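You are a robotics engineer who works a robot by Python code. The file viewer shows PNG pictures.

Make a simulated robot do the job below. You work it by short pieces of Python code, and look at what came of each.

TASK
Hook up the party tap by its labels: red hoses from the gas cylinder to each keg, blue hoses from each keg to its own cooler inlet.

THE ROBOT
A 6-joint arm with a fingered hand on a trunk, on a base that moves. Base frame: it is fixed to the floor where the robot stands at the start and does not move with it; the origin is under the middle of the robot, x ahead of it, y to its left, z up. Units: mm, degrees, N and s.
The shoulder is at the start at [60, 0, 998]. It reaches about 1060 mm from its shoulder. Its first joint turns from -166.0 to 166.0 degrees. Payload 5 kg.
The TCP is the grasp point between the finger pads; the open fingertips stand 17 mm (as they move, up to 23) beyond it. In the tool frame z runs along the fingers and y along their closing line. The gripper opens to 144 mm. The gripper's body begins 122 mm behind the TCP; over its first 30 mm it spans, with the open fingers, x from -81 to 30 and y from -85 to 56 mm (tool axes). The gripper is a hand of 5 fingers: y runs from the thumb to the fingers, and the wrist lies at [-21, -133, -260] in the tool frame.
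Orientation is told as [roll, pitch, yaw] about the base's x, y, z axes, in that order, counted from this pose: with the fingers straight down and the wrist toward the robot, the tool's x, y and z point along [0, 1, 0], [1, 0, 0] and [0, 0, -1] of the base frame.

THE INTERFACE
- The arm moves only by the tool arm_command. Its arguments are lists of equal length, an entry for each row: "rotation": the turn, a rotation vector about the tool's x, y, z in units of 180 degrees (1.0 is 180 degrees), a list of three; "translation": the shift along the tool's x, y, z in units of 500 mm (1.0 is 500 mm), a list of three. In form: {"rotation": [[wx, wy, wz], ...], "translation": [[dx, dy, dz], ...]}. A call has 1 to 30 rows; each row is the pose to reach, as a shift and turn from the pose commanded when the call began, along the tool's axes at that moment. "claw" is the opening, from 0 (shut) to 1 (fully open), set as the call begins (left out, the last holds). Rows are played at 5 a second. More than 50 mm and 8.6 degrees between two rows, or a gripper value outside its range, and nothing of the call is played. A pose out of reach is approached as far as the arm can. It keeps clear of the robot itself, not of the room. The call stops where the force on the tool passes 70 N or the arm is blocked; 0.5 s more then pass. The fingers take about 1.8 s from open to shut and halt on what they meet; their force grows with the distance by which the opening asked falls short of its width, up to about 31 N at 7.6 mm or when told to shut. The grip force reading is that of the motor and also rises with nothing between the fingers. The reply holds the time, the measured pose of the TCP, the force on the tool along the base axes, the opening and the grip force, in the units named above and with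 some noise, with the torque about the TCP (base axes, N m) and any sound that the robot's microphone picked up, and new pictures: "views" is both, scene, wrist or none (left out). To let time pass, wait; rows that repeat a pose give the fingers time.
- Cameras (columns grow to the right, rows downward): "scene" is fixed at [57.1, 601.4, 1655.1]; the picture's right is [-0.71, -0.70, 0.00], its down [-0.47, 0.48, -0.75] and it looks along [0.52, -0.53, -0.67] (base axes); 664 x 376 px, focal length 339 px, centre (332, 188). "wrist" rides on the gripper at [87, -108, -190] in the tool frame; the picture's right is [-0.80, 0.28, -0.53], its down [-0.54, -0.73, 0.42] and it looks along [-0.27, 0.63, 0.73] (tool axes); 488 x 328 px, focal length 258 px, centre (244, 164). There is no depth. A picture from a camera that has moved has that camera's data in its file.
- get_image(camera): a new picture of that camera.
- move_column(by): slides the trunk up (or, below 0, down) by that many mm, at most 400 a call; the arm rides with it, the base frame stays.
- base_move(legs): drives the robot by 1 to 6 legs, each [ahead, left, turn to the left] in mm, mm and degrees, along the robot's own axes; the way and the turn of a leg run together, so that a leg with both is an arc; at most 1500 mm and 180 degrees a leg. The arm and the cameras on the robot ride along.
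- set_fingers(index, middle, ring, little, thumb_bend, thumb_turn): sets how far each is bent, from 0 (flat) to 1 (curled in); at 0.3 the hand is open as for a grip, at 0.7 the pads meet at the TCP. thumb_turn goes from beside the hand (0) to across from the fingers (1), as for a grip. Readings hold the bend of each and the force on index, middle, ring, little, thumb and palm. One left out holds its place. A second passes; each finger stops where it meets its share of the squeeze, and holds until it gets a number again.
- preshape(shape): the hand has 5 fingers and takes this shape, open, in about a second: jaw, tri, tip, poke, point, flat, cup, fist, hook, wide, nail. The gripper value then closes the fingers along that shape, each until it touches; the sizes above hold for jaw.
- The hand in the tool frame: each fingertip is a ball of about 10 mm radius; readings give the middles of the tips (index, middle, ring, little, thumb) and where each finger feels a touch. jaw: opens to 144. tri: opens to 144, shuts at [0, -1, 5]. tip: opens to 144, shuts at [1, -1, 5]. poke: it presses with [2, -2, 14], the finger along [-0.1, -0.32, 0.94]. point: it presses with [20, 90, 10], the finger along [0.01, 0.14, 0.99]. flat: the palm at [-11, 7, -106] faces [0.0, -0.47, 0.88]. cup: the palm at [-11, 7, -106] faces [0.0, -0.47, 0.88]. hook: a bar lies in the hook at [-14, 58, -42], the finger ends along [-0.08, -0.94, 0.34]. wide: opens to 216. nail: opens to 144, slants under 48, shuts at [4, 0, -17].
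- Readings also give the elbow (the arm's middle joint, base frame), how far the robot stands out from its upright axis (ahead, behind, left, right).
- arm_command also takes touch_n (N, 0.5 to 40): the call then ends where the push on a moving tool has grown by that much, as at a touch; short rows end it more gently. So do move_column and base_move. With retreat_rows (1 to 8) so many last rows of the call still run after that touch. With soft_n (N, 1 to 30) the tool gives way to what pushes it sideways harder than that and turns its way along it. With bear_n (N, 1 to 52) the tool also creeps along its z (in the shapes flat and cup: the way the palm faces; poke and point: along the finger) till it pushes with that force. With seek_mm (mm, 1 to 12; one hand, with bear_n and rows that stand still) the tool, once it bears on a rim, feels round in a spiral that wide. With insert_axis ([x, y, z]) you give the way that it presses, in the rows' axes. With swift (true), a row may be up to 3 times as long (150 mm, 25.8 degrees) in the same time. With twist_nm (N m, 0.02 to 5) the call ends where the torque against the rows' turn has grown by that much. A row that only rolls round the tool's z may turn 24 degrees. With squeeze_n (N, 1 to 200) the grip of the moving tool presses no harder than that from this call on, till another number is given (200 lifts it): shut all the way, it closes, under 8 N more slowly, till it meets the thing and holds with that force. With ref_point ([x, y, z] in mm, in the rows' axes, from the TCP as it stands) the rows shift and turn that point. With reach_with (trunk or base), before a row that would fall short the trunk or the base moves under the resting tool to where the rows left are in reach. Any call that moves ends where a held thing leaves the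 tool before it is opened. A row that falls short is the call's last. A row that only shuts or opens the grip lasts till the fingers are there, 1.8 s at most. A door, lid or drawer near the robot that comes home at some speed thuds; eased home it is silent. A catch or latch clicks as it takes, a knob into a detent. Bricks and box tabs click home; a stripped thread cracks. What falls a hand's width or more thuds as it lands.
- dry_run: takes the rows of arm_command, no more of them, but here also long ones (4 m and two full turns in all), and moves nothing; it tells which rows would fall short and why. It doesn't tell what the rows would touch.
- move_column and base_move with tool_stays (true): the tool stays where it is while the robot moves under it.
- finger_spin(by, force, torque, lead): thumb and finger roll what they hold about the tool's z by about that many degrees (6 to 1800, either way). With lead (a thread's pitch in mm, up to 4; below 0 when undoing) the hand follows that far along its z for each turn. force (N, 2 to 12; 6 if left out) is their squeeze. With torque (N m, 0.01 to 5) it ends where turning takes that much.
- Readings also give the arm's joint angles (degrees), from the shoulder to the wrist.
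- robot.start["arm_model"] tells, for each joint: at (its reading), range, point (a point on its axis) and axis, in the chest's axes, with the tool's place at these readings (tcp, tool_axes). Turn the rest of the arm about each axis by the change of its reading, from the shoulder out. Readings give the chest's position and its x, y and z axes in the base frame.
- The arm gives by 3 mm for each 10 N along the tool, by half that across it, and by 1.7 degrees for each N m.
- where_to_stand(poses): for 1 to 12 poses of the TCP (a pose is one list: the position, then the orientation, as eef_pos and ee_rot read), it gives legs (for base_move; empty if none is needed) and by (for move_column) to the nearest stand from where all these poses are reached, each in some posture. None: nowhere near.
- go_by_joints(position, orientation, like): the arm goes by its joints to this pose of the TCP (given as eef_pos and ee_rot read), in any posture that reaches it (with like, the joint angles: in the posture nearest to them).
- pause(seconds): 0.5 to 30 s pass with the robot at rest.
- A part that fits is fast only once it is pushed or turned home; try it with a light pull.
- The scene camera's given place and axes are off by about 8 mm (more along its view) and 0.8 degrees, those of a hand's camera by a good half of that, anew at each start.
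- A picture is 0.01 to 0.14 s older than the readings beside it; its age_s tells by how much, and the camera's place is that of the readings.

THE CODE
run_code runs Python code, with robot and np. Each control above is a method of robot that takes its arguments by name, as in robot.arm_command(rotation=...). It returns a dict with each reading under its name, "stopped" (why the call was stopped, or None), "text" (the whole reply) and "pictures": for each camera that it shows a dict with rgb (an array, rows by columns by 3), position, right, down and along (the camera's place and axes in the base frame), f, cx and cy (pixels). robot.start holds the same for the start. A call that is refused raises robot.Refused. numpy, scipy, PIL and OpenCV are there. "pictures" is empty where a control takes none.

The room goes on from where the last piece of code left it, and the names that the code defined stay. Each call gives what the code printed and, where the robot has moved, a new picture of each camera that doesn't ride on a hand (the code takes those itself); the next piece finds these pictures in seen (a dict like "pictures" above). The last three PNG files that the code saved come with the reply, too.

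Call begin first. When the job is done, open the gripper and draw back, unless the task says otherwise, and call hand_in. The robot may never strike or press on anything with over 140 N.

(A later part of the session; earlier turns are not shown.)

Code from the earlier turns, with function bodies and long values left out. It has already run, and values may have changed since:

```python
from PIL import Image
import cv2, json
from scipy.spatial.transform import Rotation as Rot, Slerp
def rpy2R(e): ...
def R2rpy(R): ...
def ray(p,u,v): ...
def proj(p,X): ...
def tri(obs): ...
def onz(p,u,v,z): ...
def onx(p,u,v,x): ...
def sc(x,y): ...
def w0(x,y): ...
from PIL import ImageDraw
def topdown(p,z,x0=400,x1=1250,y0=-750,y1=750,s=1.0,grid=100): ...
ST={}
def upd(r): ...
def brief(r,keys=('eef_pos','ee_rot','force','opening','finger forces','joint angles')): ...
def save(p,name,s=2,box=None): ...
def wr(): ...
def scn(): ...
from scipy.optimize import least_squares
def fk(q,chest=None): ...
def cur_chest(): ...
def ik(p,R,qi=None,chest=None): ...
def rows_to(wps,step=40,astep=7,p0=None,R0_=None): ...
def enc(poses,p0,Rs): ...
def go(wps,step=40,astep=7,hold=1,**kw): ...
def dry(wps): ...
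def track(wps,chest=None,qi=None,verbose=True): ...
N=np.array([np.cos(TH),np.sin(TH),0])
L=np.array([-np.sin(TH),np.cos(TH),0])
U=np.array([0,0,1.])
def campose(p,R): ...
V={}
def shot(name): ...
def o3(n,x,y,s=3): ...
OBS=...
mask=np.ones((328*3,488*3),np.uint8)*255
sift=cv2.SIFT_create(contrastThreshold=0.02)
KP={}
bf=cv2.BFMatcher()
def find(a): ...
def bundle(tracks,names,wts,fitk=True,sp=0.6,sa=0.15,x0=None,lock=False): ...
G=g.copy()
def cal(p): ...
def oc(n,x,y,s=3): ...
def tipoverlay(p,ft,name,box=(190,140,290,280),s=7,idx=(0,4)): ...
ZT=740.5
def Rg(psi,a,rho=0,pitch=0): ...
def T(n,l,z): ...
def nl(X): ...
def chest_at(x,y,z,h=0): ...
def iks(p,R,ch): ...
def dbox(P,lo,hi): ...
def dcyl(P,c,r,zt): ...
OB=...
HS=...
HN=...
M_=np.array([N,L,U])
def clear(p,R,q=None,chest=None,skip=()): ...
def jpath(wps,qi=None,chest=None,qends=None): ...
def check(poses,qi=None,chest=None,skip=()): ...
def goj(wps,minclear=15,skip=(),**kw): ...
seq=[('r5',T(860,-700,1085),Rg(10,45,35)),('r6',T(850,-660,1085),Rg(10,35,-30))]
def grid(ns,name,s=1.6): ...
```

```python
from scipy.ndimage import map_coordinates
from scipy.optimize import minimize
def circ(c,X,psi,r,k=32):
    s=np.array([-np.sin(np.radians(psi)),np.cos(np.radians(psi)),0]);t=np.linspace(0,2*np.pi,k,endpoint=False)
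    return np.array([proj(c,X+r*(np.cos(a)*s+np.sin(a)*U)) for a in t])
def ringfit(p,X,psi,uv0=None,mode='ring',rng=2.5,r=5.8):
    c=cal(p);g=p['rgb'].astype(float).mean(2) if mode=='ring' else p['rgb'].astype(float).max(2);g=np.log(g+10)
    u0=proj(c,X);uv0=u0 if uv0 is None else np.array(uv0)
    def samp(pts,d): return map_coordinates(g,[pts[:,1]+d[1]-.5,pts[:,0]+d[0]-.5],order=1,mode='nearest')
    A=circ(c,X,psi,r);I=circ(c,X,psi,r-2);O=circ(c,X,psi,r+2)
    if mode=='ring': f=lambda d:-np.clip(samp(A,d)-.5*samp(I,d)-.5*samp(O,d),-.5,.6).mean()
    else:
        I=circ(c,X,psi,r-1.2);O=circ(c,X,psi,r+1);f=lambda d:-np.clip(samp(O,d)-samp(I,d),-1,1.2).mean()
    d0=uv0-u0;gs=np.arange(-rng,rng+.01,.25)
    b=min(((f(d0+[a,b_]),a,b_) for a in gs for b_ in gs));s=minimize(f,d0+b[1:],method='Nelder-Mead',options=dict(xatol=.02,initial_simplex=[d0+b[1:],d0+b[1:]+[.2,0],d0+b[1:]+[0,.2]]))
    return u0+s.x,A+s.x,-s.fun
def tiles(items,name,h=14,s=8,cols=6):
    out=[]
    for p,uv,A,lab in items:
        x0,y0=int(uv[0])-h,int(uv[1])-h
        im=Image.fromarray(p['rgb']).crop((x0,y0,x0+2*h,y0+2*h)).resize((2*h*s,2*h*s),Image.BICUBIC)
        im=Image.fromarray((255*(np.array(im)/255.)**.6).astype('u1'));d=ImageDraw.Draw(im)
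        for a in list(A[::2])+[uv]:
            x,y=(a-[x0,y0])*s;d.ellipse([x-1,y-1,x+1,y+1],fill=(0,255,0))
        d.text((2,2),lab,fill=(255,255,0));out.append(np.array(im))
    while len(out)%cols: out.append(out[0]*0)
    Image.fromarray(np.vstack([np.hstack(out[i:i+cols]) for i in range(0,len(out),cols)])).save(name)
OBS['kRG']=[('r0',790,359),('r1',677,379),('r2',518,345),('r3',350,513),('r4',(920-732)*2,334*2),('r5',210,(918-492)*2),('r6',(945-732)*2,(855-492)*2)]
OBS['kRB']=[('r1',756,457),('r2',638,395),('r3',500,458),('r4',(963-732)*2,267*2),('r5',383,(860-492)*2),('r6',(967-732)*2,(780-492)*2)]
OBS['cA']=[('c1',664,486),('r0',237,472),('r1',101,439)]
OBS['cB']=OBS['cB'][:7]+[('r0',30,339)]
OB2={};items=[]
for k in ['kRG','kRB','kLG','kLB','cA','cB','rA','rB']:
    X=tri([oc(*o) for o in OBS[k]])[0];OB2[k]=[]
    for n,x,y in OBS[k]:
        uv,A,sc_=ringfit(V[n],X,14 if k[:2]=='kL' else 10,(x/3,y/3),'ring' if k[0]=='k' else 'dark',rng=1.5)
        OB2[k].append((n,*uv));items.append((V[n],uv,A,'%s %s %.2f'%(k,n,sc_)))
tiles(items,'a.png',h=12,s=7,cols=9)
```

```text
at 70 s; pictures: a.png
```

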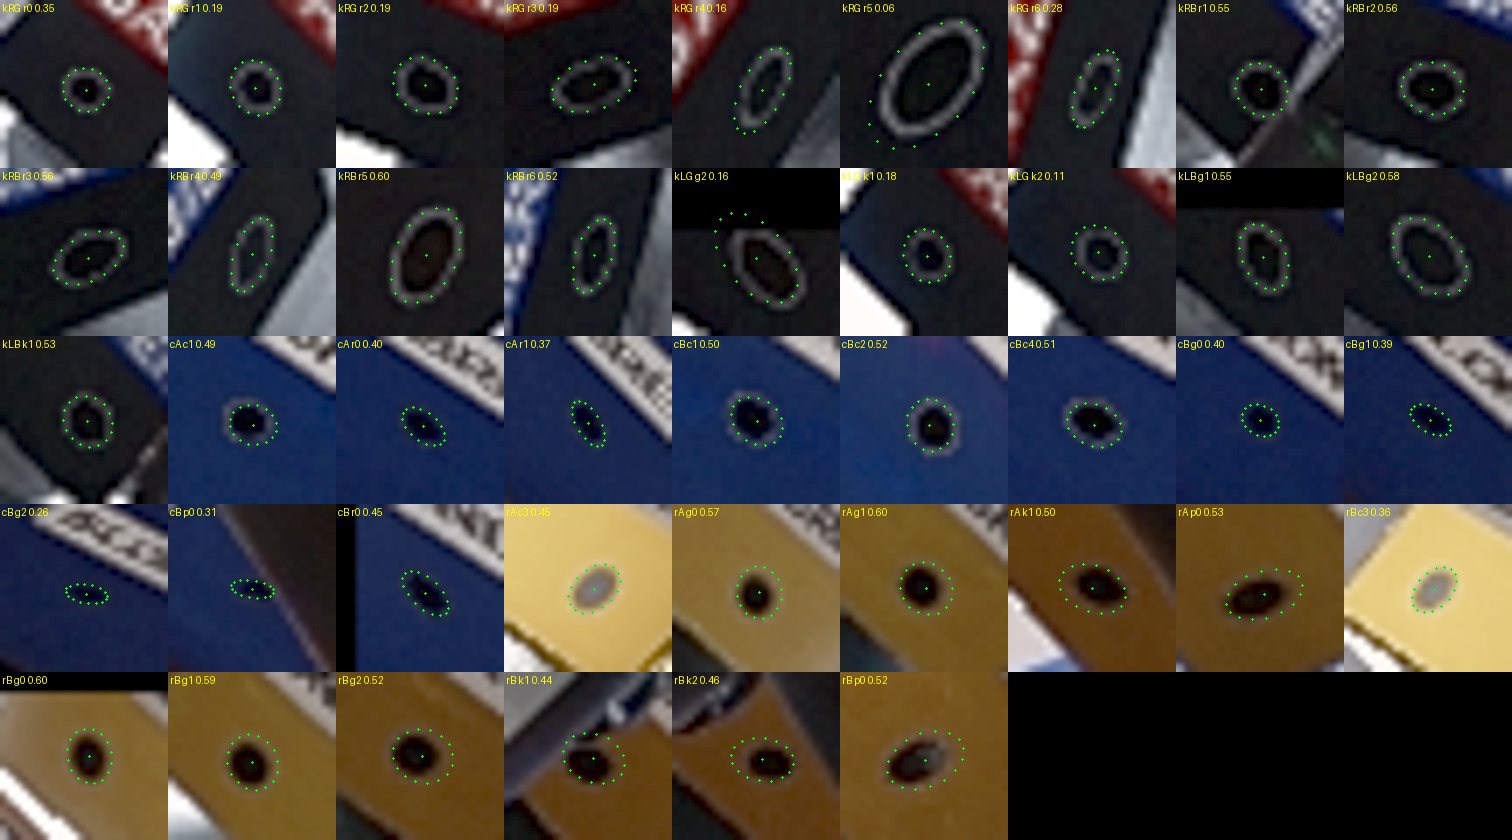

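```python
RAD={'kRG':4.8,'kLG':4.8,'kRB':5.7,'kLB':5.7,'cA':4.9,'cB':4.9,'rA':4.0,'rB':4.0}
OB2={};items=[]
for k in RAD:
    X=tri([oc(*o) for o in OBS[k]])[0];OB2[k]=[]
    for n,x,y in OBS[k]:
        uv,A,sc_=ringfit(V[n],X,14 if k[:2]=='kL' else 10,(x/3,y/3),'ring' if k[0]=='k' else 'dark',rng=1.2,r=RAD[k])
        OB2[k].append((n,*uv));items.append((V[n],uv,A,'%s %s %.2f'%(k,n,sc_)))
tiles(items,'a.png',h=12,s=7,cols=9)
for k in ('b1','b2','b3'): OB2[k]=[(n,x/3,y/3) for n,x,y in OBS[k]]
names=['c1','c2','c3','c4','g0','g1','g2','k1','k2','p0','p1','r0','r1','r2','r3','r4','r5','r6']
for n in names:
    if n in KP: continue
    g_=cv2.cvtColor(cv2.resize(V[n]['rgb'],None,fx=3,fy=3,interpolation=cv2.INTER_CUBIC),cv2.COLOR_RGB2GRAY)
    k,d=sift.detectAndCompute(g_,mask);KP[n]=(np.array([(x.pt[0]+.25,x.pt[1]+.25) for x in k])/3,d)
par={}
for i,a in enumerate(names):
    for b in names[i+1:]:
        for m,m2 in bf.knnMatch(KP[a][1],KP[b][1],k=2):
            if m.distance<0.65*m2.distance:
                X,e=tri([(cal(V[a]),*KP[a][0][m.queryIdx]),(cal(V[b]),*KP[b][0][m.trainIdx])])
                if np.abs(e).max()<2 and (X-V[a]['position'])@V[a]['along']>100: par[find((a,m.queryIdx))]=find((b,m.trainIdx))
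tr={}
for k in list(par): tr.setdefault(find(k),[]).append(k)
TR=[[(n,*KP[n][0][i]) for n,i in t] for t in tr.values() if len(t)==len({n for n,i in t})]
def okt(t):
    X,e=tri([(cal(V[n]),u,v) for n,u,v in t]);return np.linalg.norm(X-[700,0,900])<7000 and np.abs(e).max()<2.5
T3=[t for t in TR if (len(t)>2 or any(n in('r3','r4','r5','r6') for n,u,v in t)) and okt(t)]
print(len(T3))
def bundle2(tracks,names,wts,sp=0.7,sa=0.12,g0=None,lock=False,it=12):
    ni={n:i for i,n in enumerate(names)};nv=len(names)
    P0=np.array([V[n]['position'] for n in names],float);C0=np.array([Rot.from_matrix(np.array([V[n]['right'],V[n]['down'],V[n]['along']]).T).as_matrix() for n in names])
    X=np.array([tri([(cal(V[n]),u,v) for n,u,v in t])[0] for t in tracks])
    ov=np.array([ni[n] for t in tracks for n,u,v in t]);op=np.array([j for j,t in enumerate(tracks) for _ in t]);uv=np.array([(u,v) for t in tracks for n,u,v in t]);w0_=np.array([wts[j] for j in op])
    g=G[:6].copy();dv=np.zeros((nv,6));m=len(ov);npar=6+6*nv+3*len(X)
    def res(g,dv,X):
        C=C0@Rot.from_rotvec(np.radians(dv[:,3:])).as_matrix();P=P0+dv[:,:3]+C@g[:3];C=C@Rot.from_rotvec(np.radians(g[3:6])).as_matrix()
        d=np.einsum('nij,ni->nj',C[ov],X[op]-P[ov]);return d[:,:2]/d[:,2:]*258.3+[244,164]-uv
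    sg=np.r_[[6,6,6,.6,.6,.6],np.tile([sp]*3+[sa]*3,nv)]
    for _ in range(it):
        e=res(g,dv,X);J=np.zeros((m,2,npar));h=1e-4
        for k in range(6):
            J[:,:,k]=(res(g+h*np.eye(6)[k],dv,X)-e)/h
            J[np.arange(m),:,6+6*ov+k]=(res(g,dv+h*np.eye(6)[k],X)-e)/h
        for k in range(3): J[np.arange(m),:,6+6*nv+3*op+k]=(res(g,dv,X+h*np.eye(3)[k])-e)/h
        w=w0_/np.sqrt(1+(np.linalg.norm(e,axis=1)*w0_/1.5)**2)
        A=(J*w[:,None,None]).reshape(2*m,-1);b=(e*w[:,None]).ravel()
        H=A.T@A+1e-8*np.eye(npar);gr=A.T@b;k=len(sg);H[:k,:k]+=np.diag(1/sg**2);gr[:k]+=np.r_[g,dv.ravel()]/sg**2
        dx=-np.linalg.solve(H,gr);g=g+dx[:6];dv=dv+dx[6:k].reshape(nv,6);X=X+dx[k:].reshape(-1,3)
    cov=np.sqrt(np.diag(np.linalg.inv(H)))
    return g,dv,X,res(g,dv,X),op,cov
g,dv,X,e,op,cov=bundle2(list(OB2.values())+T3,names,[5]*8+[2]*3+[2.5]*len(T3))
print(np.round(g*100),np.round(cov[:6]*100),np.median(np.abs(e)))
for j,k in enumerate(OB2): print(k,X[j],nl(X[j]),np.abs(e[op==j]).max().round(2),cov[6+6*len(names)+3*j:][:3])
print(np.round(dv*10))
```

```text
221
[ 730.  428. -305.  -38.  -24.   13.] [63. 59. 93.  7.  6.  5.] 0.08102904837716096
kRG [1036.5 -430.6 1055.9] [ 946.  -604.  1055.9] 0.33 [0.8 0.6 1. ]
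kLG [ 855.7  426.9 1056.9] [ 916.9  271.8 1056.9] 0.04 [1.2 0.8 1.2]
kRB [1046.3 -483.7 1055.9] [ 946.4 -658.1 1055.9] 0.25 [0.9 0.5 1.1]
kLB [ 868.2  375.1 1055.9] [ 920.1  218.6 1055.9] 0.07 [1.1 0.8 1.2]
cA [ 914.2 -230.9  809.3] [ 860.2 -386.1  809.3] 0.04 [0.9 0.7 1.1]
cB [ 890.6 -102.9  809.9] [ 859.2 -255.9  809.9] 0.11 [0.8 0.6 1. ]
rA [ 925.3  105.3 1075.7] [ 929.6  -57.  1075.7] 0.16 [0.9 0.6 1. ]
rB [ 914.   166.2 1075.7] [ 928.9    4.9 1075.7] 0.51 [0.9 0.6 1. ]
b1 [943.5  67.7 748.5] [940.9 -97.2 748.5] 0.55 [1.4 1.  1.5]
b2 [917.5 209.5 748.3] [939.9  47.  748.3] 0.75 [1.2 0.9 1.6]
b3 [1068.2   91.5  745.9] [1067.8  -95.4  745.9] 0.45 [3.1 1.5 2.5]
[[ 3.  1.  1.  0.  0.  0.]
 [-3.  2. -6. -1. -1.  0.]
 [ 1. -2.  5.  0.  1. -0.]
 [-1.  3. -1. -1. -1.  0.]
 [ 3.  0.  7.  0.  1. -0.]
 [-2.  4. -4.  1. -0.  1.]
 [ 9. -2.  6.  0. -0.  1.]
 [-0. -1. -1. -0. -1. -1.]
 [-3.  1. -6.  0. -0.  0.]
 [-3.  2.  3. -0.  0. -0.]
 [-1. -4. -2. -1.  0.  0.]
 [-1. -1. -0.  1.  0.  0.]
 [ 1. -3.  1. -0. -1. -0.]
 [ 1.  1.  3.  0.  1.  0.]
 [-5.  3.  5.  0. -0. -1.]
 [ 5. -1. -3.  1. -0.  0.]
 [-1.  1. -2. -1.  0.  0.]
 [-1. -1. -5. -0. -0. -0.]]
at 70 s; pictures: a.png
```

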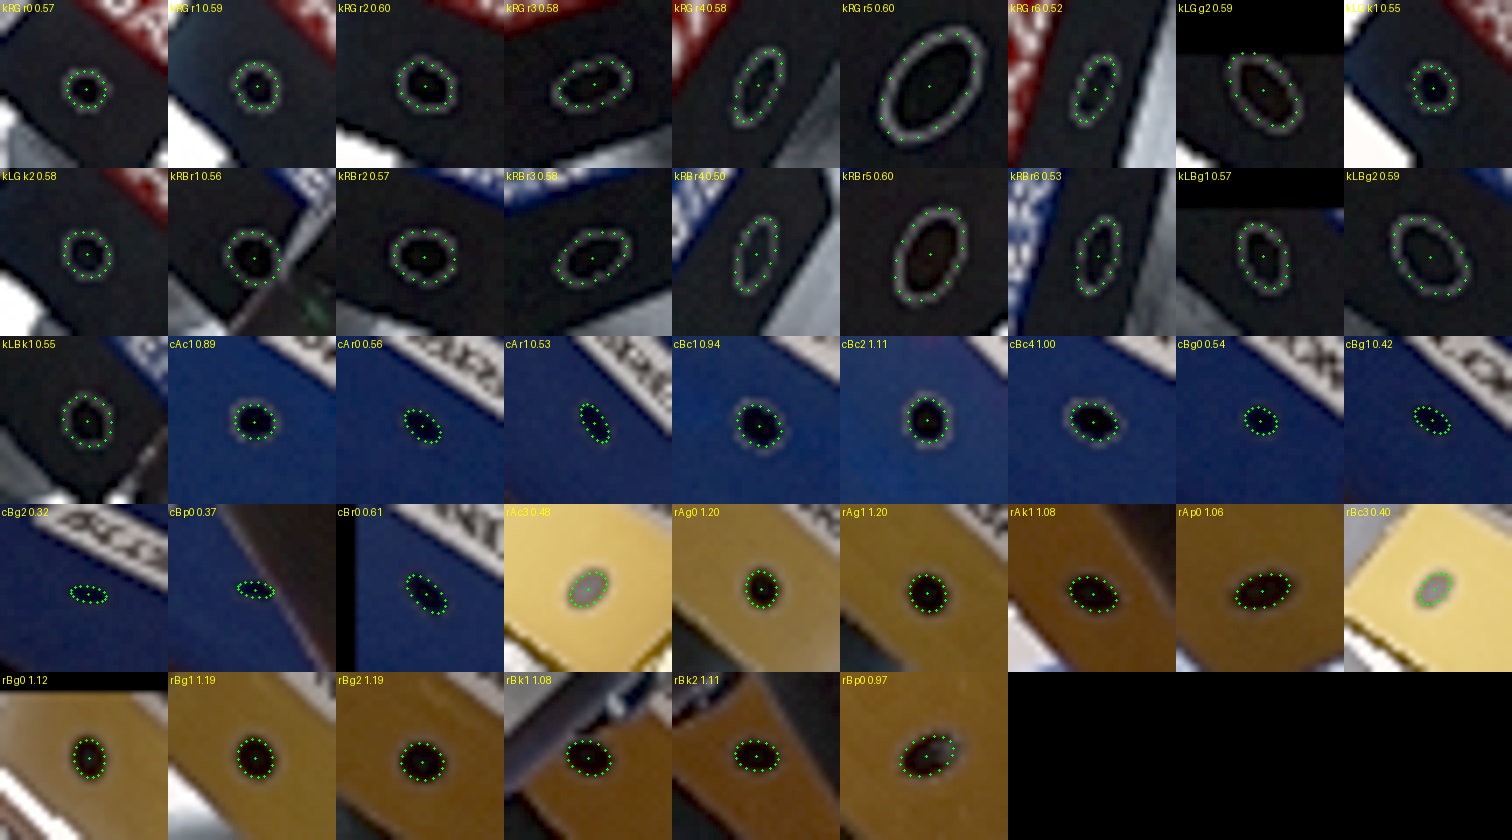

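```python
G=g.copy();TC=cal(campose(np.zeros(3),np.eye(3)));print(TC['position'])
PORT={k:X[j].copy() for j,k in enumerate(OB2) if j<8}
PSI={k:10.4 for k in PORT};PSI['kLG']=PSI['kLB']=13.4
OB['kegR']=lambda P:dcyl(P,(973,-631),120,1022);OB['cplR']=lambda P:dbox(P,(946,-686,1000),(1000,-576,1092))
OB['tapY']=lambda P:dbox(P,(780,-271,985),(860,-241,1145));OB['tapR']=lambda P:dbox(P,(780,-401,985),(860,-371,1145));OB['cooler']=lambda P:dbox(P,(859,-447,700),(1110,-195,1085))
def topnl(p,z,n0,n1,l0,l1,s=5,grid=10,lab=20):
    ls=l1-(np.arange(int((l1-l0)*s))+.5)/s;ns=n1-(np.arange(int((n1-n0)*s))+.5)/s
    Lg,Ng=np.meshgrid(ls,ns)
    D=Ng[...,None]*N+Lg[...,None]*L+z*U-p['position'];zz=D@p['along']
    u=p['cx']+p['f']*(D@p['right'])/zz;v=p['cy']+p['f']*(D@p['down'])/zz;u[zz<=0]=-10
    im=Image.fromarray(cv2.remap(p['rgb'],(u-.5).astype('f4'),(v-.5).astype('f4'),cv2.INTER_CUBIC));d=ImageDraw.Draw(im)
    for x in np.arange(np.ceil(n0/grid)*grid,n1,grid):
        for y in np.arange(np.ceil(l0/grid)*grid,l1,grid):
            a,b=(l1-y)*s,(n1-x)*s;d.line([a-2,b,a+2,b],fill=(0,255,0));d.line([a,b-2,a,b+2],fill=(0,255,0))
    for x in np.arange(np.ceil(n0/lab)*lab,n1,lab): d.text((2,(n1-x)*s-5),'%d'%x,fill=(255,255,0))
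    for y in np.arange(np.ceil(l0/lab)*lab,l1,lab): d.text(((l1-y)*s-10,2),'%d'%y,fill=(255,255,0))
    return im
r=goj([(T(720,-690,1050),Rg(60,10)),(T(720,-750,830),Rg(100,0))],claw=0.3);brief(r);shot('q1')
save(V['q1'],'a.png',2.5);topnl(cal(V['q1']),749.5,640,800,-830,-620,s=6).save('b.png')
```

```text
[  80.3 -111.7 -194. ]
rows 21 end q [ 39.2  38.4   0.   80.   28.2  50.6 -88.7] err 0.0 jump 8 minq6 51 clear (42, 'kegR', 'idx', 0)
stopped: None | eef_pos=[838.5, -612.8, 828.8] ee_rot=[-0.3, 0.2, 9.8] force=[0.7, 0.3, -0.6] opening=42.1 finger forces=[0.1, 0.0, 0.0, 0.0, 0.0, 0.1] joint angles=[39.1, 38.1, 0.0, 80.2, 28.0, 50.2, -88.2]
at 75 s; pictures: scene, a.png, b.png
```

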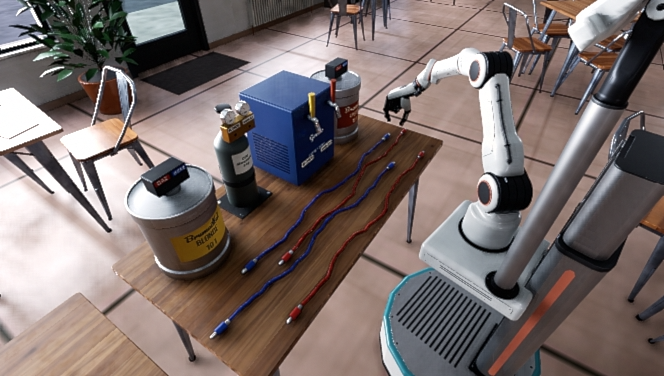

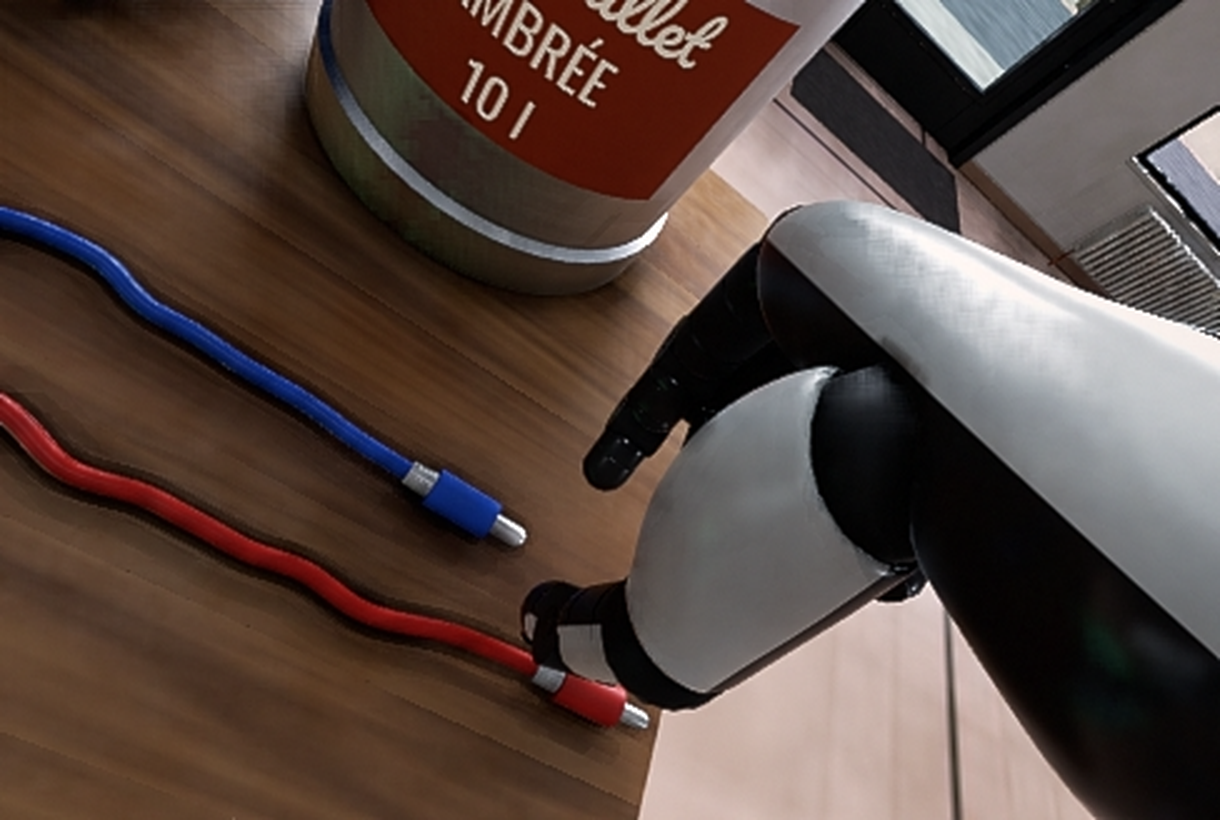

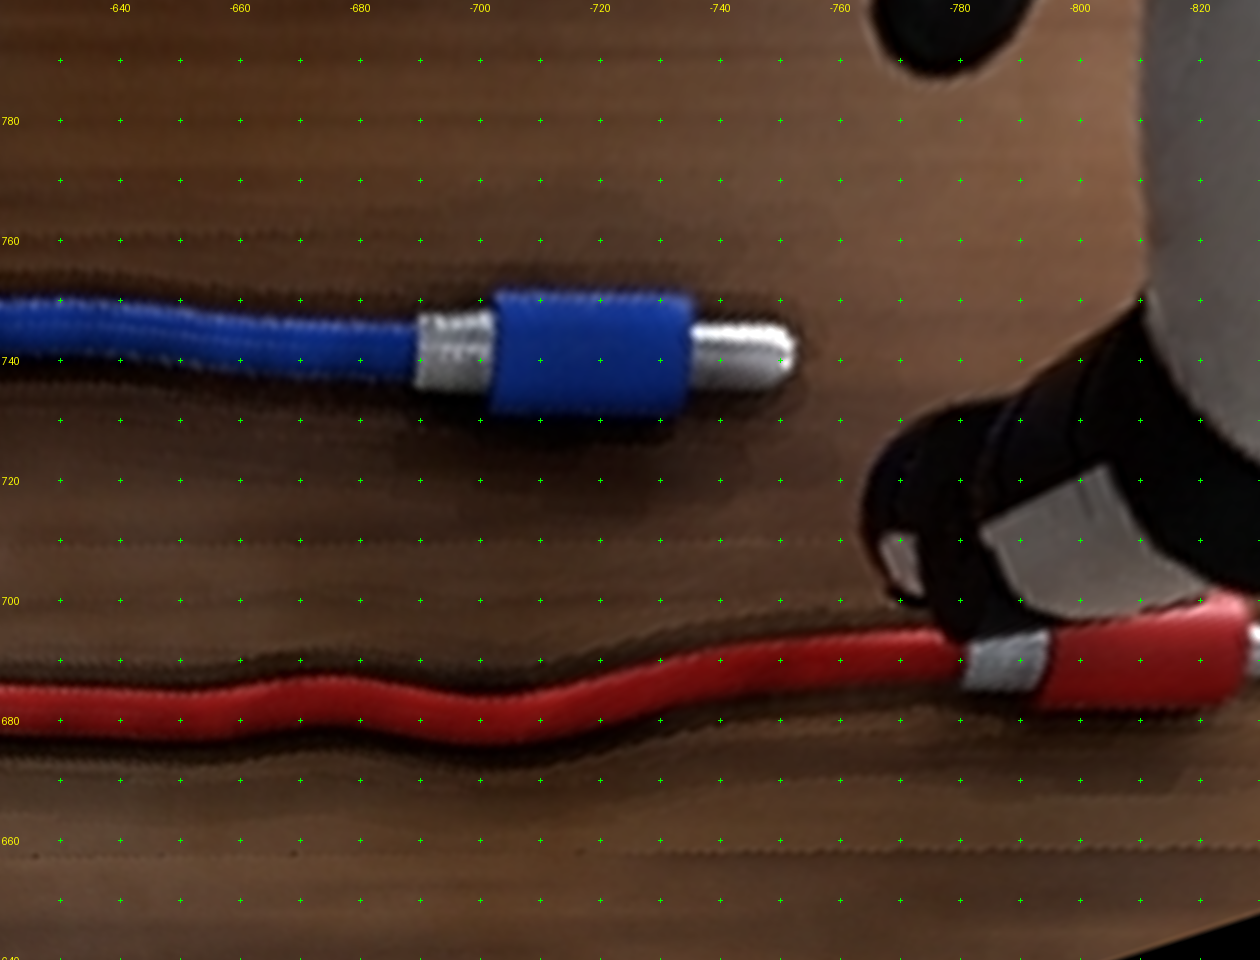

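```python
def still(n=3,**kw):
    return upd(robot.arm_command(rotation=[[0,0,0]]*n,translation=[[0,0,0]]*n,**kw))
def fing(r): print('tips',r['fingertips'][0],r['fingertips'][4],'touch',r.get('touch'),'F',r['finger forces'],'open',r['opening'],'sound',r.get('sound'))
R=Rg(100,0)
r=go([(T(741.3,-718.5,785),R)],hold=2);brief(r);print(nl(ST['p']))
r=go([(T(741.3,-718.5,759.5),R)],step=4,touch_n=3,hold=1);brief(r);print(nl(ST['p']));fing(r)
r=still(3,claw=0,squeeze_n=15);brief(r);fing(r)
shot('q2');save(V['q2'],'a.png',6,(160,140,320,290))
```

```text
stopped: None | eef_pos=[853.6, -579.7, 786.6] ee_rot=[0.1, -0.1, 10.3] force=[-0.3, 0.4, 0.2] opening=42.1 finger forces=[0.1, 0.0, 0.0, 0.0, 0.1, 0.0] joint angles=[35.9, 40.4, 0.0, 83.3, 33.9, 44.1, -89.6]
[ 740.  -719.1  786.6]
stopped: None | eef_pos=[855.2, -579.9, 758.4] ee_rot=[0.4, -0.1, 9.7] force=[-0.4, -0.4, 0.3] opening=42.1 finger forces=[0.0, 0.0, 0.0, 0.0, 0.0, 0.0] joint angles=[35.8, 42.7, 0.0, 83.7, 37.1, 41.5, -91.5]
[ 741.5 -719.6  758.4]
tips [-0.4, 30.7, 5.1] [-0.3, -32.6, 6.0] touch None F [0.0, 0.0, 0.0, 0.0, 0.0, 0.0] open 42.1 sound None
stopped: None | eef_pos=[855.2, -579.9, 758.5] ee_rot=[0.4, -0.1, 9.7] force=[-0.2, 0.2, -1.0] opening=13.2 finger forces=[11.4, 0.1, 0.0, 0.1, 11.4, 0.0] joint angles=[35.8, 42.7, 0.0, 83.7, 37.2, 41.5, -91.5]
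tips [1.0, 16.3, 5.0] [0.9, -15.2, 4.6] touch [[0.9, 9.6, 7.8], None, None, None, [0.2, -7.0, 6.7]] F [11.4, 0.1, 0.0, 0.1, 11.4, 0.0] open 13.2 sound None
at 81 s; pictures: scene, a.png
```

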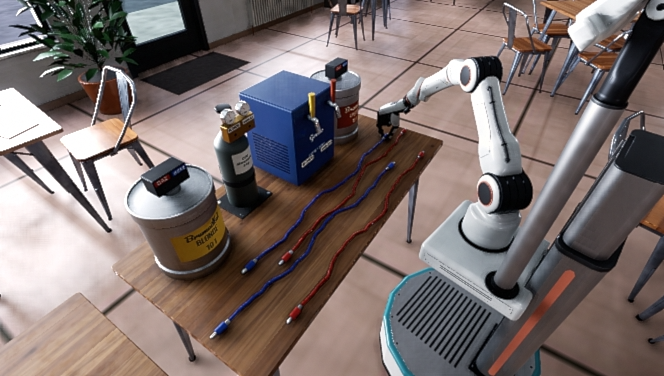

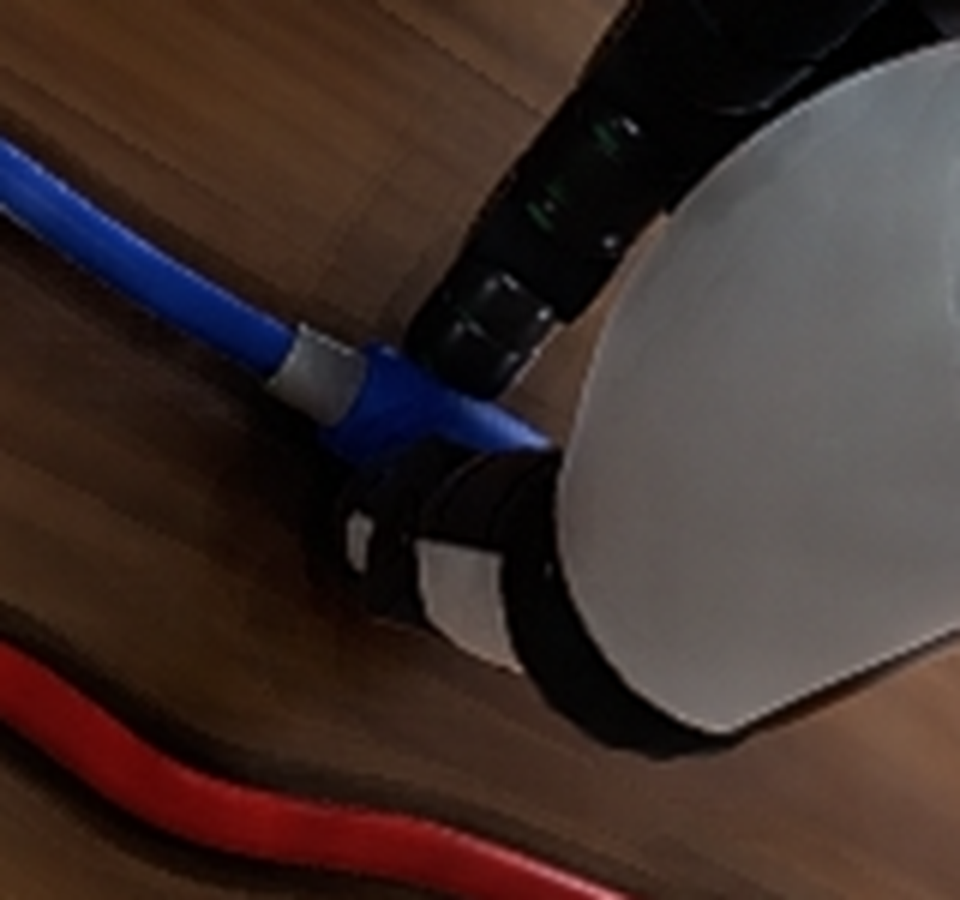

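```python
wps=[(T(741,-718,775),Rg(100,0)),(T(770,-712,775),Rg(145,0)),(T(795,-690,772),Rg(195,0))]
poses=rows_to(wps,15,6);check(poses,skip=(0,1))
r=go(wps,step=15,astep=6,hold=3);brief(r);fing(r)
shot('q3');save(V['q3'],'a.png',3);save(scn(),'b.png',8,(330,90,450,190))
```

```text
rows 19 end q [  28.9   77.6    0.    16.4  -16.3  124.4 -172. ] err 44.6 jump 13 minq6 42 clear (-18, 'kegR', 'litMCP', 18)
stopped: None | eef_pos=[887.7, -558.4, 774.1] ee_rot=[-0.3, 0.3, 68.2] force=[-0.3, 0.0, -1.1] opening=13.1 finger forces=[11.5, 0.1, 0.0, 0.0, 11.2, 0.1] joint angles=[34.1, 86.3, 0.0, 2.8, -5.1, 120.7, -140.9]
tips [1.0, 16.3, 5.0] [1.6, -14.5, 4.1] touch [[0.6, 10.2, 7.9], None, None, None, [1.0, -6.2, 6.8]] F [11.5, 0.1, 0.0, 0.0, 11.2, 0.1] open 13.1 sound None
at 84 s; pictures: scene, a.png, b.png
```

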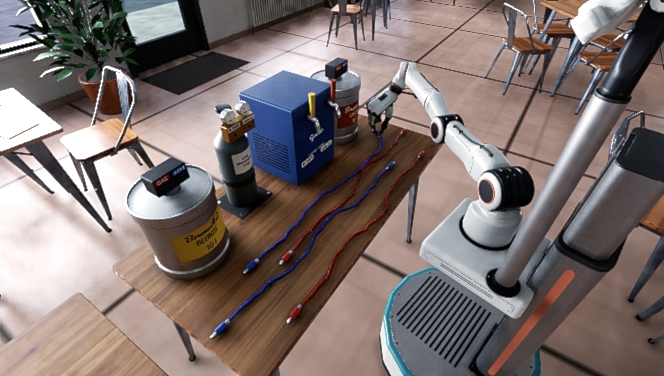

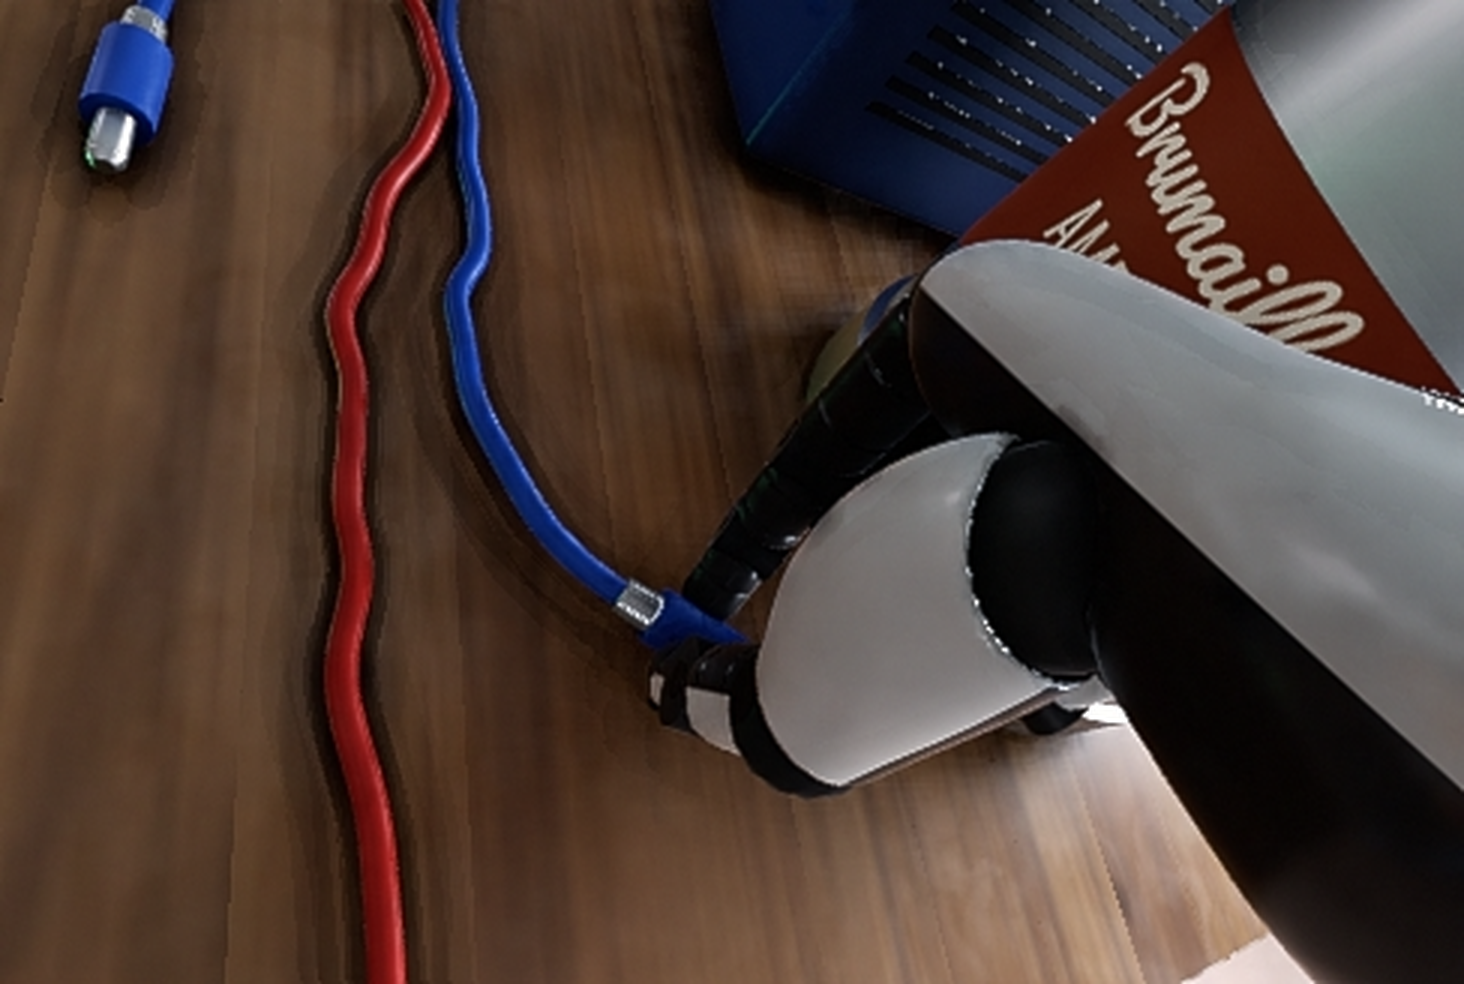

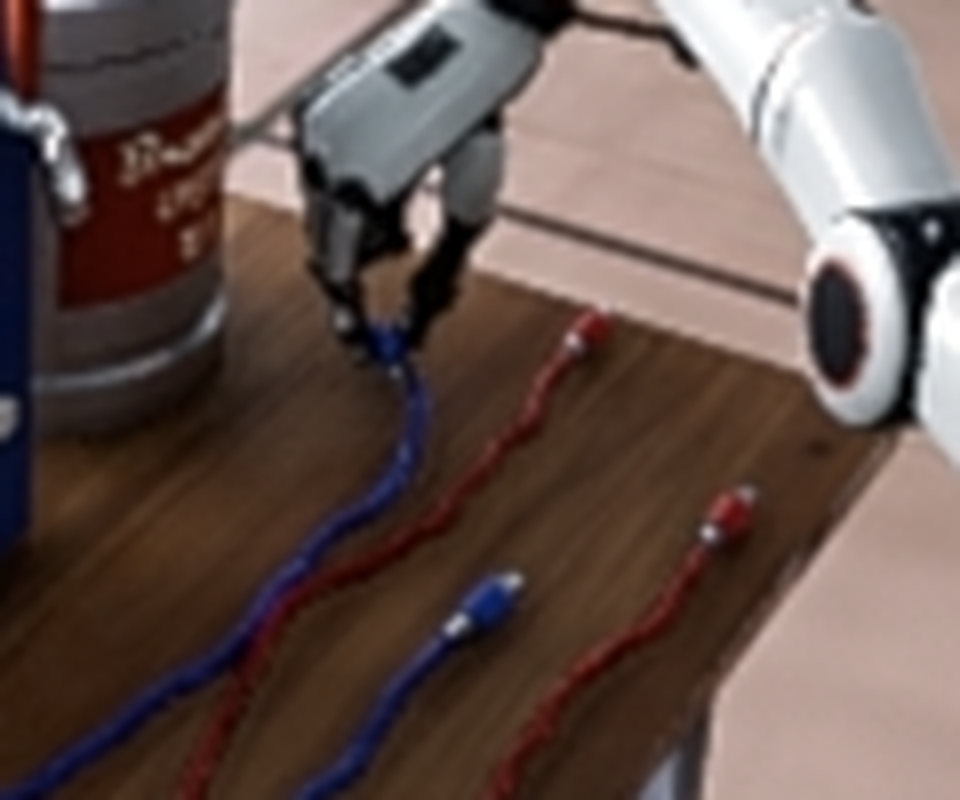

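```python
def gol(wps,minclear=8,skip=(),step=25,astep=6,**kw):
    w,c,q=check(rows_to(wps,max(step,10),astep),skip=skip)
    assert w<3 and c>=minclear,'unsafe'
    kw.setdefault('hold',2)
    return go(wps,step=step,astep=astep,**kw)
print(nl(ST['p']),clear(ST['p'],ST['R'],skip=(0,1)))
for n_,l_,ps in [(760,-670,175),(750,-650,185),(760,-650,180),(770,-660,170)]:
    check(rows_to([(T(755,-680,774),Rg(158,0)),(T(n_,l_,772),Rg(ps,0)),(T(n_,l_,760),Rg(ps,0))],10,5),qi=np.array([34,75,0,20,-5,115,-140.]),skip=(0,1))
```

```text
[ 777.2 -704.1  774.1] (14, 'kegR', 'litMCP')
rows 10 end q [  31.8   78.8    0.    19.    -9.6  123.  -159. ] err 0.0 jump 11 minq6 98 clear (10, 'kegR', 'litMCP', 7)
rows 12 end q [  30.    76.3    0.    23.7  -14.7  126.9 -169.5] err 0.0 jump 10 minq6 98 clear (15, 'kegR', 'litMCP', 0)
rows 11 end q [  30.1   75.5    0.    25.2  -10.2  121.9 -162.7] err 0.0 jump 10 minq6 98 clear (8, 'kegR', 'litMCP', 7)
rows 9 end q [  31.2   72.5    0.    30.8   -2.2  111.7 -151.2] err 0.0 jump 10 minq6 98 clear (-1, 'kegR', 'litMCP', 6)
at 84 s; pictures: none, as the robot has not moved
```

```python
r=go([(T(755,-680,774),Rg(158,0))],step=8,hold=1);brief(r)
r=gol([(T(750,-660,772),Rg(182,0))],skip=(0,1),step=8,astep=4);brief(r)
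r=gol([(T(750,-660,759),Rg(182,0))],skip=(0,1),step=3,touch_n=3);brief(r);fing(r)
r=still(4,claw=0.28);fing(r)
r=gol([(T(745,-660,800),Rg(182,0))],skip=(0,1),step=10);brief(r)
r=goj([(T(700,-660,840),Rg(100,0))]);brief(r);shot('q4')
save(V['q4'],'a.png',2.5);topnl(cal(V['q4']),749.5,640,820,-760,-520,s=5).save('b.png')
```

```text
stopped: None | eef_pos=[861.5, -538.8, 775.3] ee_rot=[-0.1, 0.2, 68.1] force=[0.5, -0.7, -0.4] opening=13.1 finger forces=[11.2, 0.0, 0.0, 0.0, 11.3, 0.0] joint angles=[33.9, 63.2, 0.0, 45.9, 6.4, 98.2, -141.0]
rows 6 end q [  30.9   77.     0.    20.7  -14.7  128.4 -167.5] err 0.0 jump 7 minq6 102 clear (17, 'kegR', 'litMCP', 3)
stopped: None | eef_pos=[854.3, -519.2, 771.7] ee_rot=[0.2, -0.5, 91.8] force=[-0.4, -0.1, 0.1] opening=13.1 finger forces=[11.1, 0.0, 0.1, 0.1, 11.2, 0.0] joint angles=[31.0, 78.5, 0.0, 18.0, -15.6, 130.6, -167.8]
rows 2 end q [  30.9   77.5    0.    21.5  -13.7  126.5 -167. ] err 0.0 jump 3 minq6 126 clear (18, 'kegR', 'litMCP', 0)
stopped: None | eef_pos=[851.9, -519.6, 759.1] ee_rot=[-0.1, 0.0, 92.2] force=[-0.5, -0.1, -0.1] opening=13.1 finger forces=[11.3, 0.0, 0.0, 0.0, 11.2, 0.1] joint angles=[30.9, 75.9, 0.0, 24.4, -12.7, 124.5, -166.7]
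tips [1.0, 16.3, 5.0] [1.6, -14.5, 4.1] touch [[1.2, 9.5, 7.9], None, None, None, [0.8, -6.6, 7.2]] F [11.3, 0.0, 0.0, 0.0, 11.2, 0.1] open 13.1 sound None
tips [-0.4, 30.6, 6.4] [0.1, -31.3, 4.2] touch None F [0.1, 0.0, 0.0, 0.0, 0.0, 0.0] open 42.3 sound None
rows 5 end q [  31.2   72.8    0.    24.7  -15.2  129.  -167.9] err 0.0 jump 1 minq6 126 clear (21, 'kegR', 'litMCP', 0)
stopped: None | eef_pos=[848.8, -520.2, 799.5] ee_rot=[-0.2, 0.0, 92.2] force=[0.4, -0.4, -1.2] opening=42.2 finger forces=[0.0, 0.0, 0.0, 0.0, 0.0, 0.0] joint angles=[31.1, 72.3, 0.0, 25.4, -14.8, 128.3, -167.8]
rows 14 end q [ 34.6  26.7   0.   98.6  35.8  41.4 -89.4] err 0.0 jump 10 minq6 41 clear (25, 'kegR', 'litMCP', 0)
stopped: None | eef_pos=[803.6, -528.8, 840.1] ee_rot=[-0.3, 0.2, 9.7] force=[-0.6, 0.7, 0.1] opening=42.2 finger forces=[0.0, 0.0, 0.1, 0.1, 0.0, 0.1] joint angles=[34.4, 26.4, 0.0, 98.9, 35.3, 40.9, -88.5]
at 96 s; pictures: scene, a.png, b.png
```

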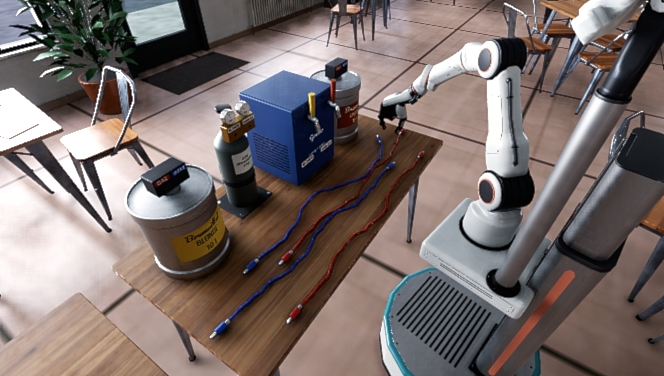

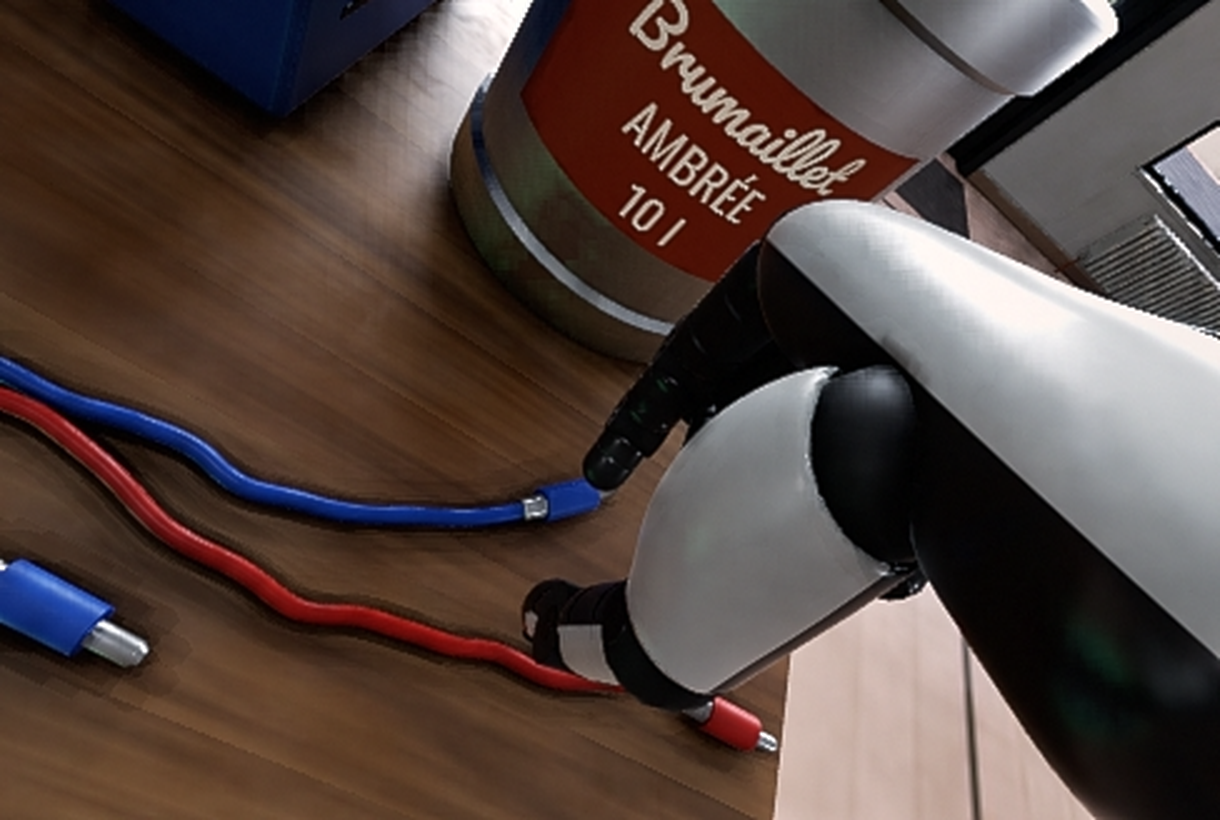

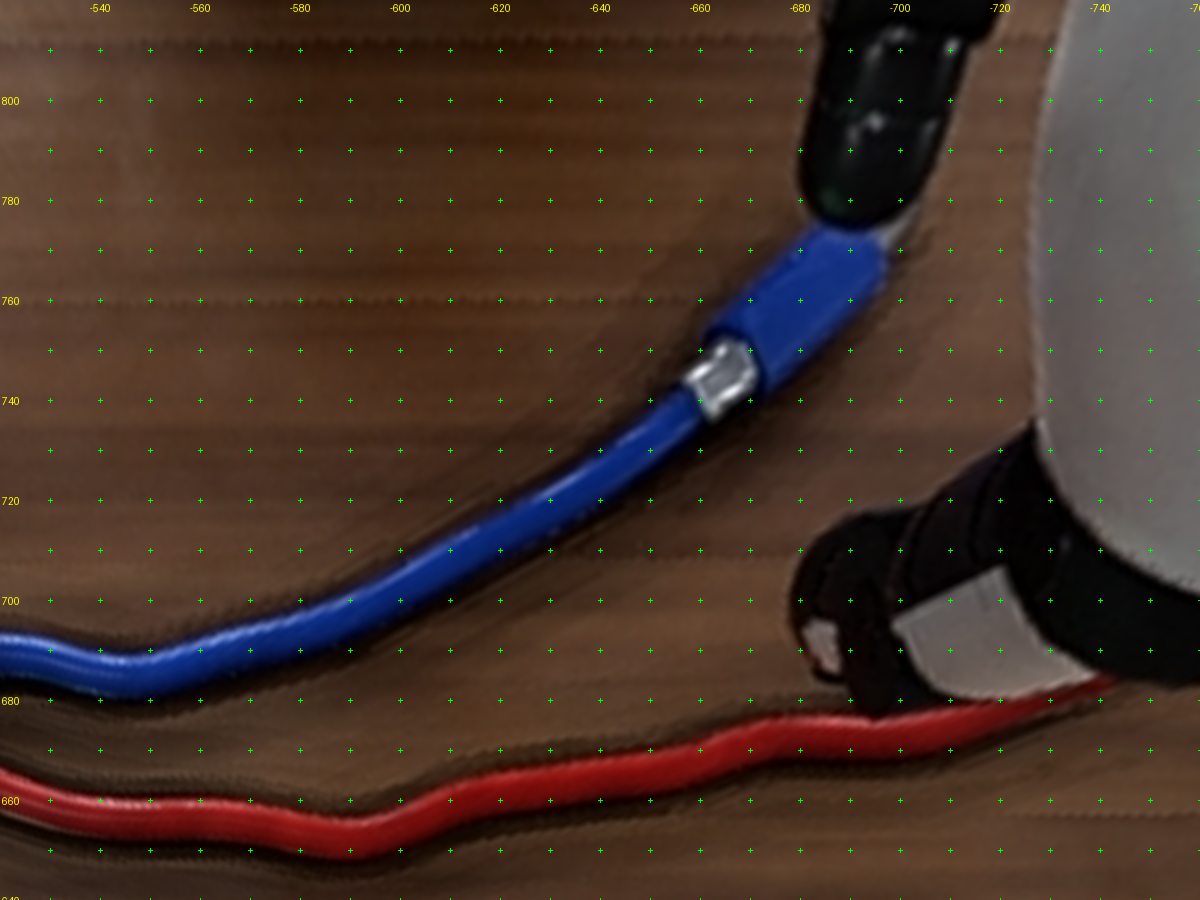

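```python
c=cal(V['r6'])
pts=np.array([nl(onz(c,(x-732)/1.5,(y-492)/1.5,1021)) for x,y in [(822,830),(955,677),(950,958),(1060,740),(860,718),(845,905),(1045,915)]])
s=least_squares(lambda x:np.hypot(pts[:,0]-x[0],pts[:,1]-x[1])-x[2],[970,-630,120]);print(s.x,s.fun)
print('rim z',[nl(tri([oc('r3',a,b),oc('r4',c_,d_)])[0]) for a,b,c_,d_ in []])
for a in (25,30,35):
    for ps in (-40,-30):
        R=Rg(ps,a);p=T(758,-678,757)
        poses,qs=jpath([(T(700,-660,850),Rg(30,20)),(p+U*60,R),(p,R)]);print(a,ps);check(poses,skip=(0,1,3,4,5))
```

```text
[ 979.4 -631.7  114.2] [-1.2 -1.4 -1.  -3.1  4.6 -2.4  4.5]
rim z []
25 -40
rows 35 end q [  8.3  48.8   0.   80.2 -71.2  75.9 137.1] err 0.0 jump 10 minq6 10 clear (-10, 'kegR', 'cam', 33)
25 -30
rows 34 end q [  9.2  44.5   0.   88.1 -73.5  65.2 138.2] err 0.0 jump 10 minq6 10 clear (7, 'kegR', 'cam', 31)
30 -40
rows 35 end q [  7.4  47.7   0.   84.3 -75.2  72.9 146.2] err 0.0 jump 10 minq6 10 clear (5, 'kegR', 'cam', 32)
30 -30
rows 34 end q [  8.5  43.5   0.   92.2 -78.8  62.2 148.4] err 0.0 jump 10 minq6 10 clear (24, 'kegR', 'cam', 31)
35 -40
rows 35 end q [  6.4  47.1   0.   87.8 -80.   70.8 155.3] err 0.0 jump 10 minq6 10 clear (14, 'tapR', 'wrist', 33)
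35 -30
rows 34 end q [  7.9  42.9   0.   95.8 -85.   60.3 158.8] err 0.0 jump 10 minq6 10 clear (38, 'tapR', 'wrist', 31)
at 96 s; pictures: none, as the robot has not moved
```

```python
OB['kegR']=lambda P:dcyl(P,(979,-632),116,1022)
r=goj([(T(700,-660,900),Rg(40,0)),(T(730,-665,800),Rg(-30,28))]);brief(r);shot('q5')
save(V['q5'],'a.png',2.5);topnl(cal(V['q5']),749.5,700,820,-740,-600,s=8).save('b.png')
```

```text
rows 30 end q [  8.5  35.6   0.   97.8 -76.   64.2 143. ] err 0.0 jump 9 minq6 36 clear (46, 'table', 'idx', 29)
stopped: None | eef_pos=[835.1, -527.4, 801.1] ee_rot=[28.1, 0.1, -120.4] force=[-0.6, 0.0, 0.4] opening=42.2 finger forces=[0.0, 0.0, 0.1, 0.1, 0.0, 0.0] joint angles=[8.4, 35.5, 0.0, 97.5, -75.8, 64.6, 142.8]
at 104 s; pictures: scene, a.png, b.png
```

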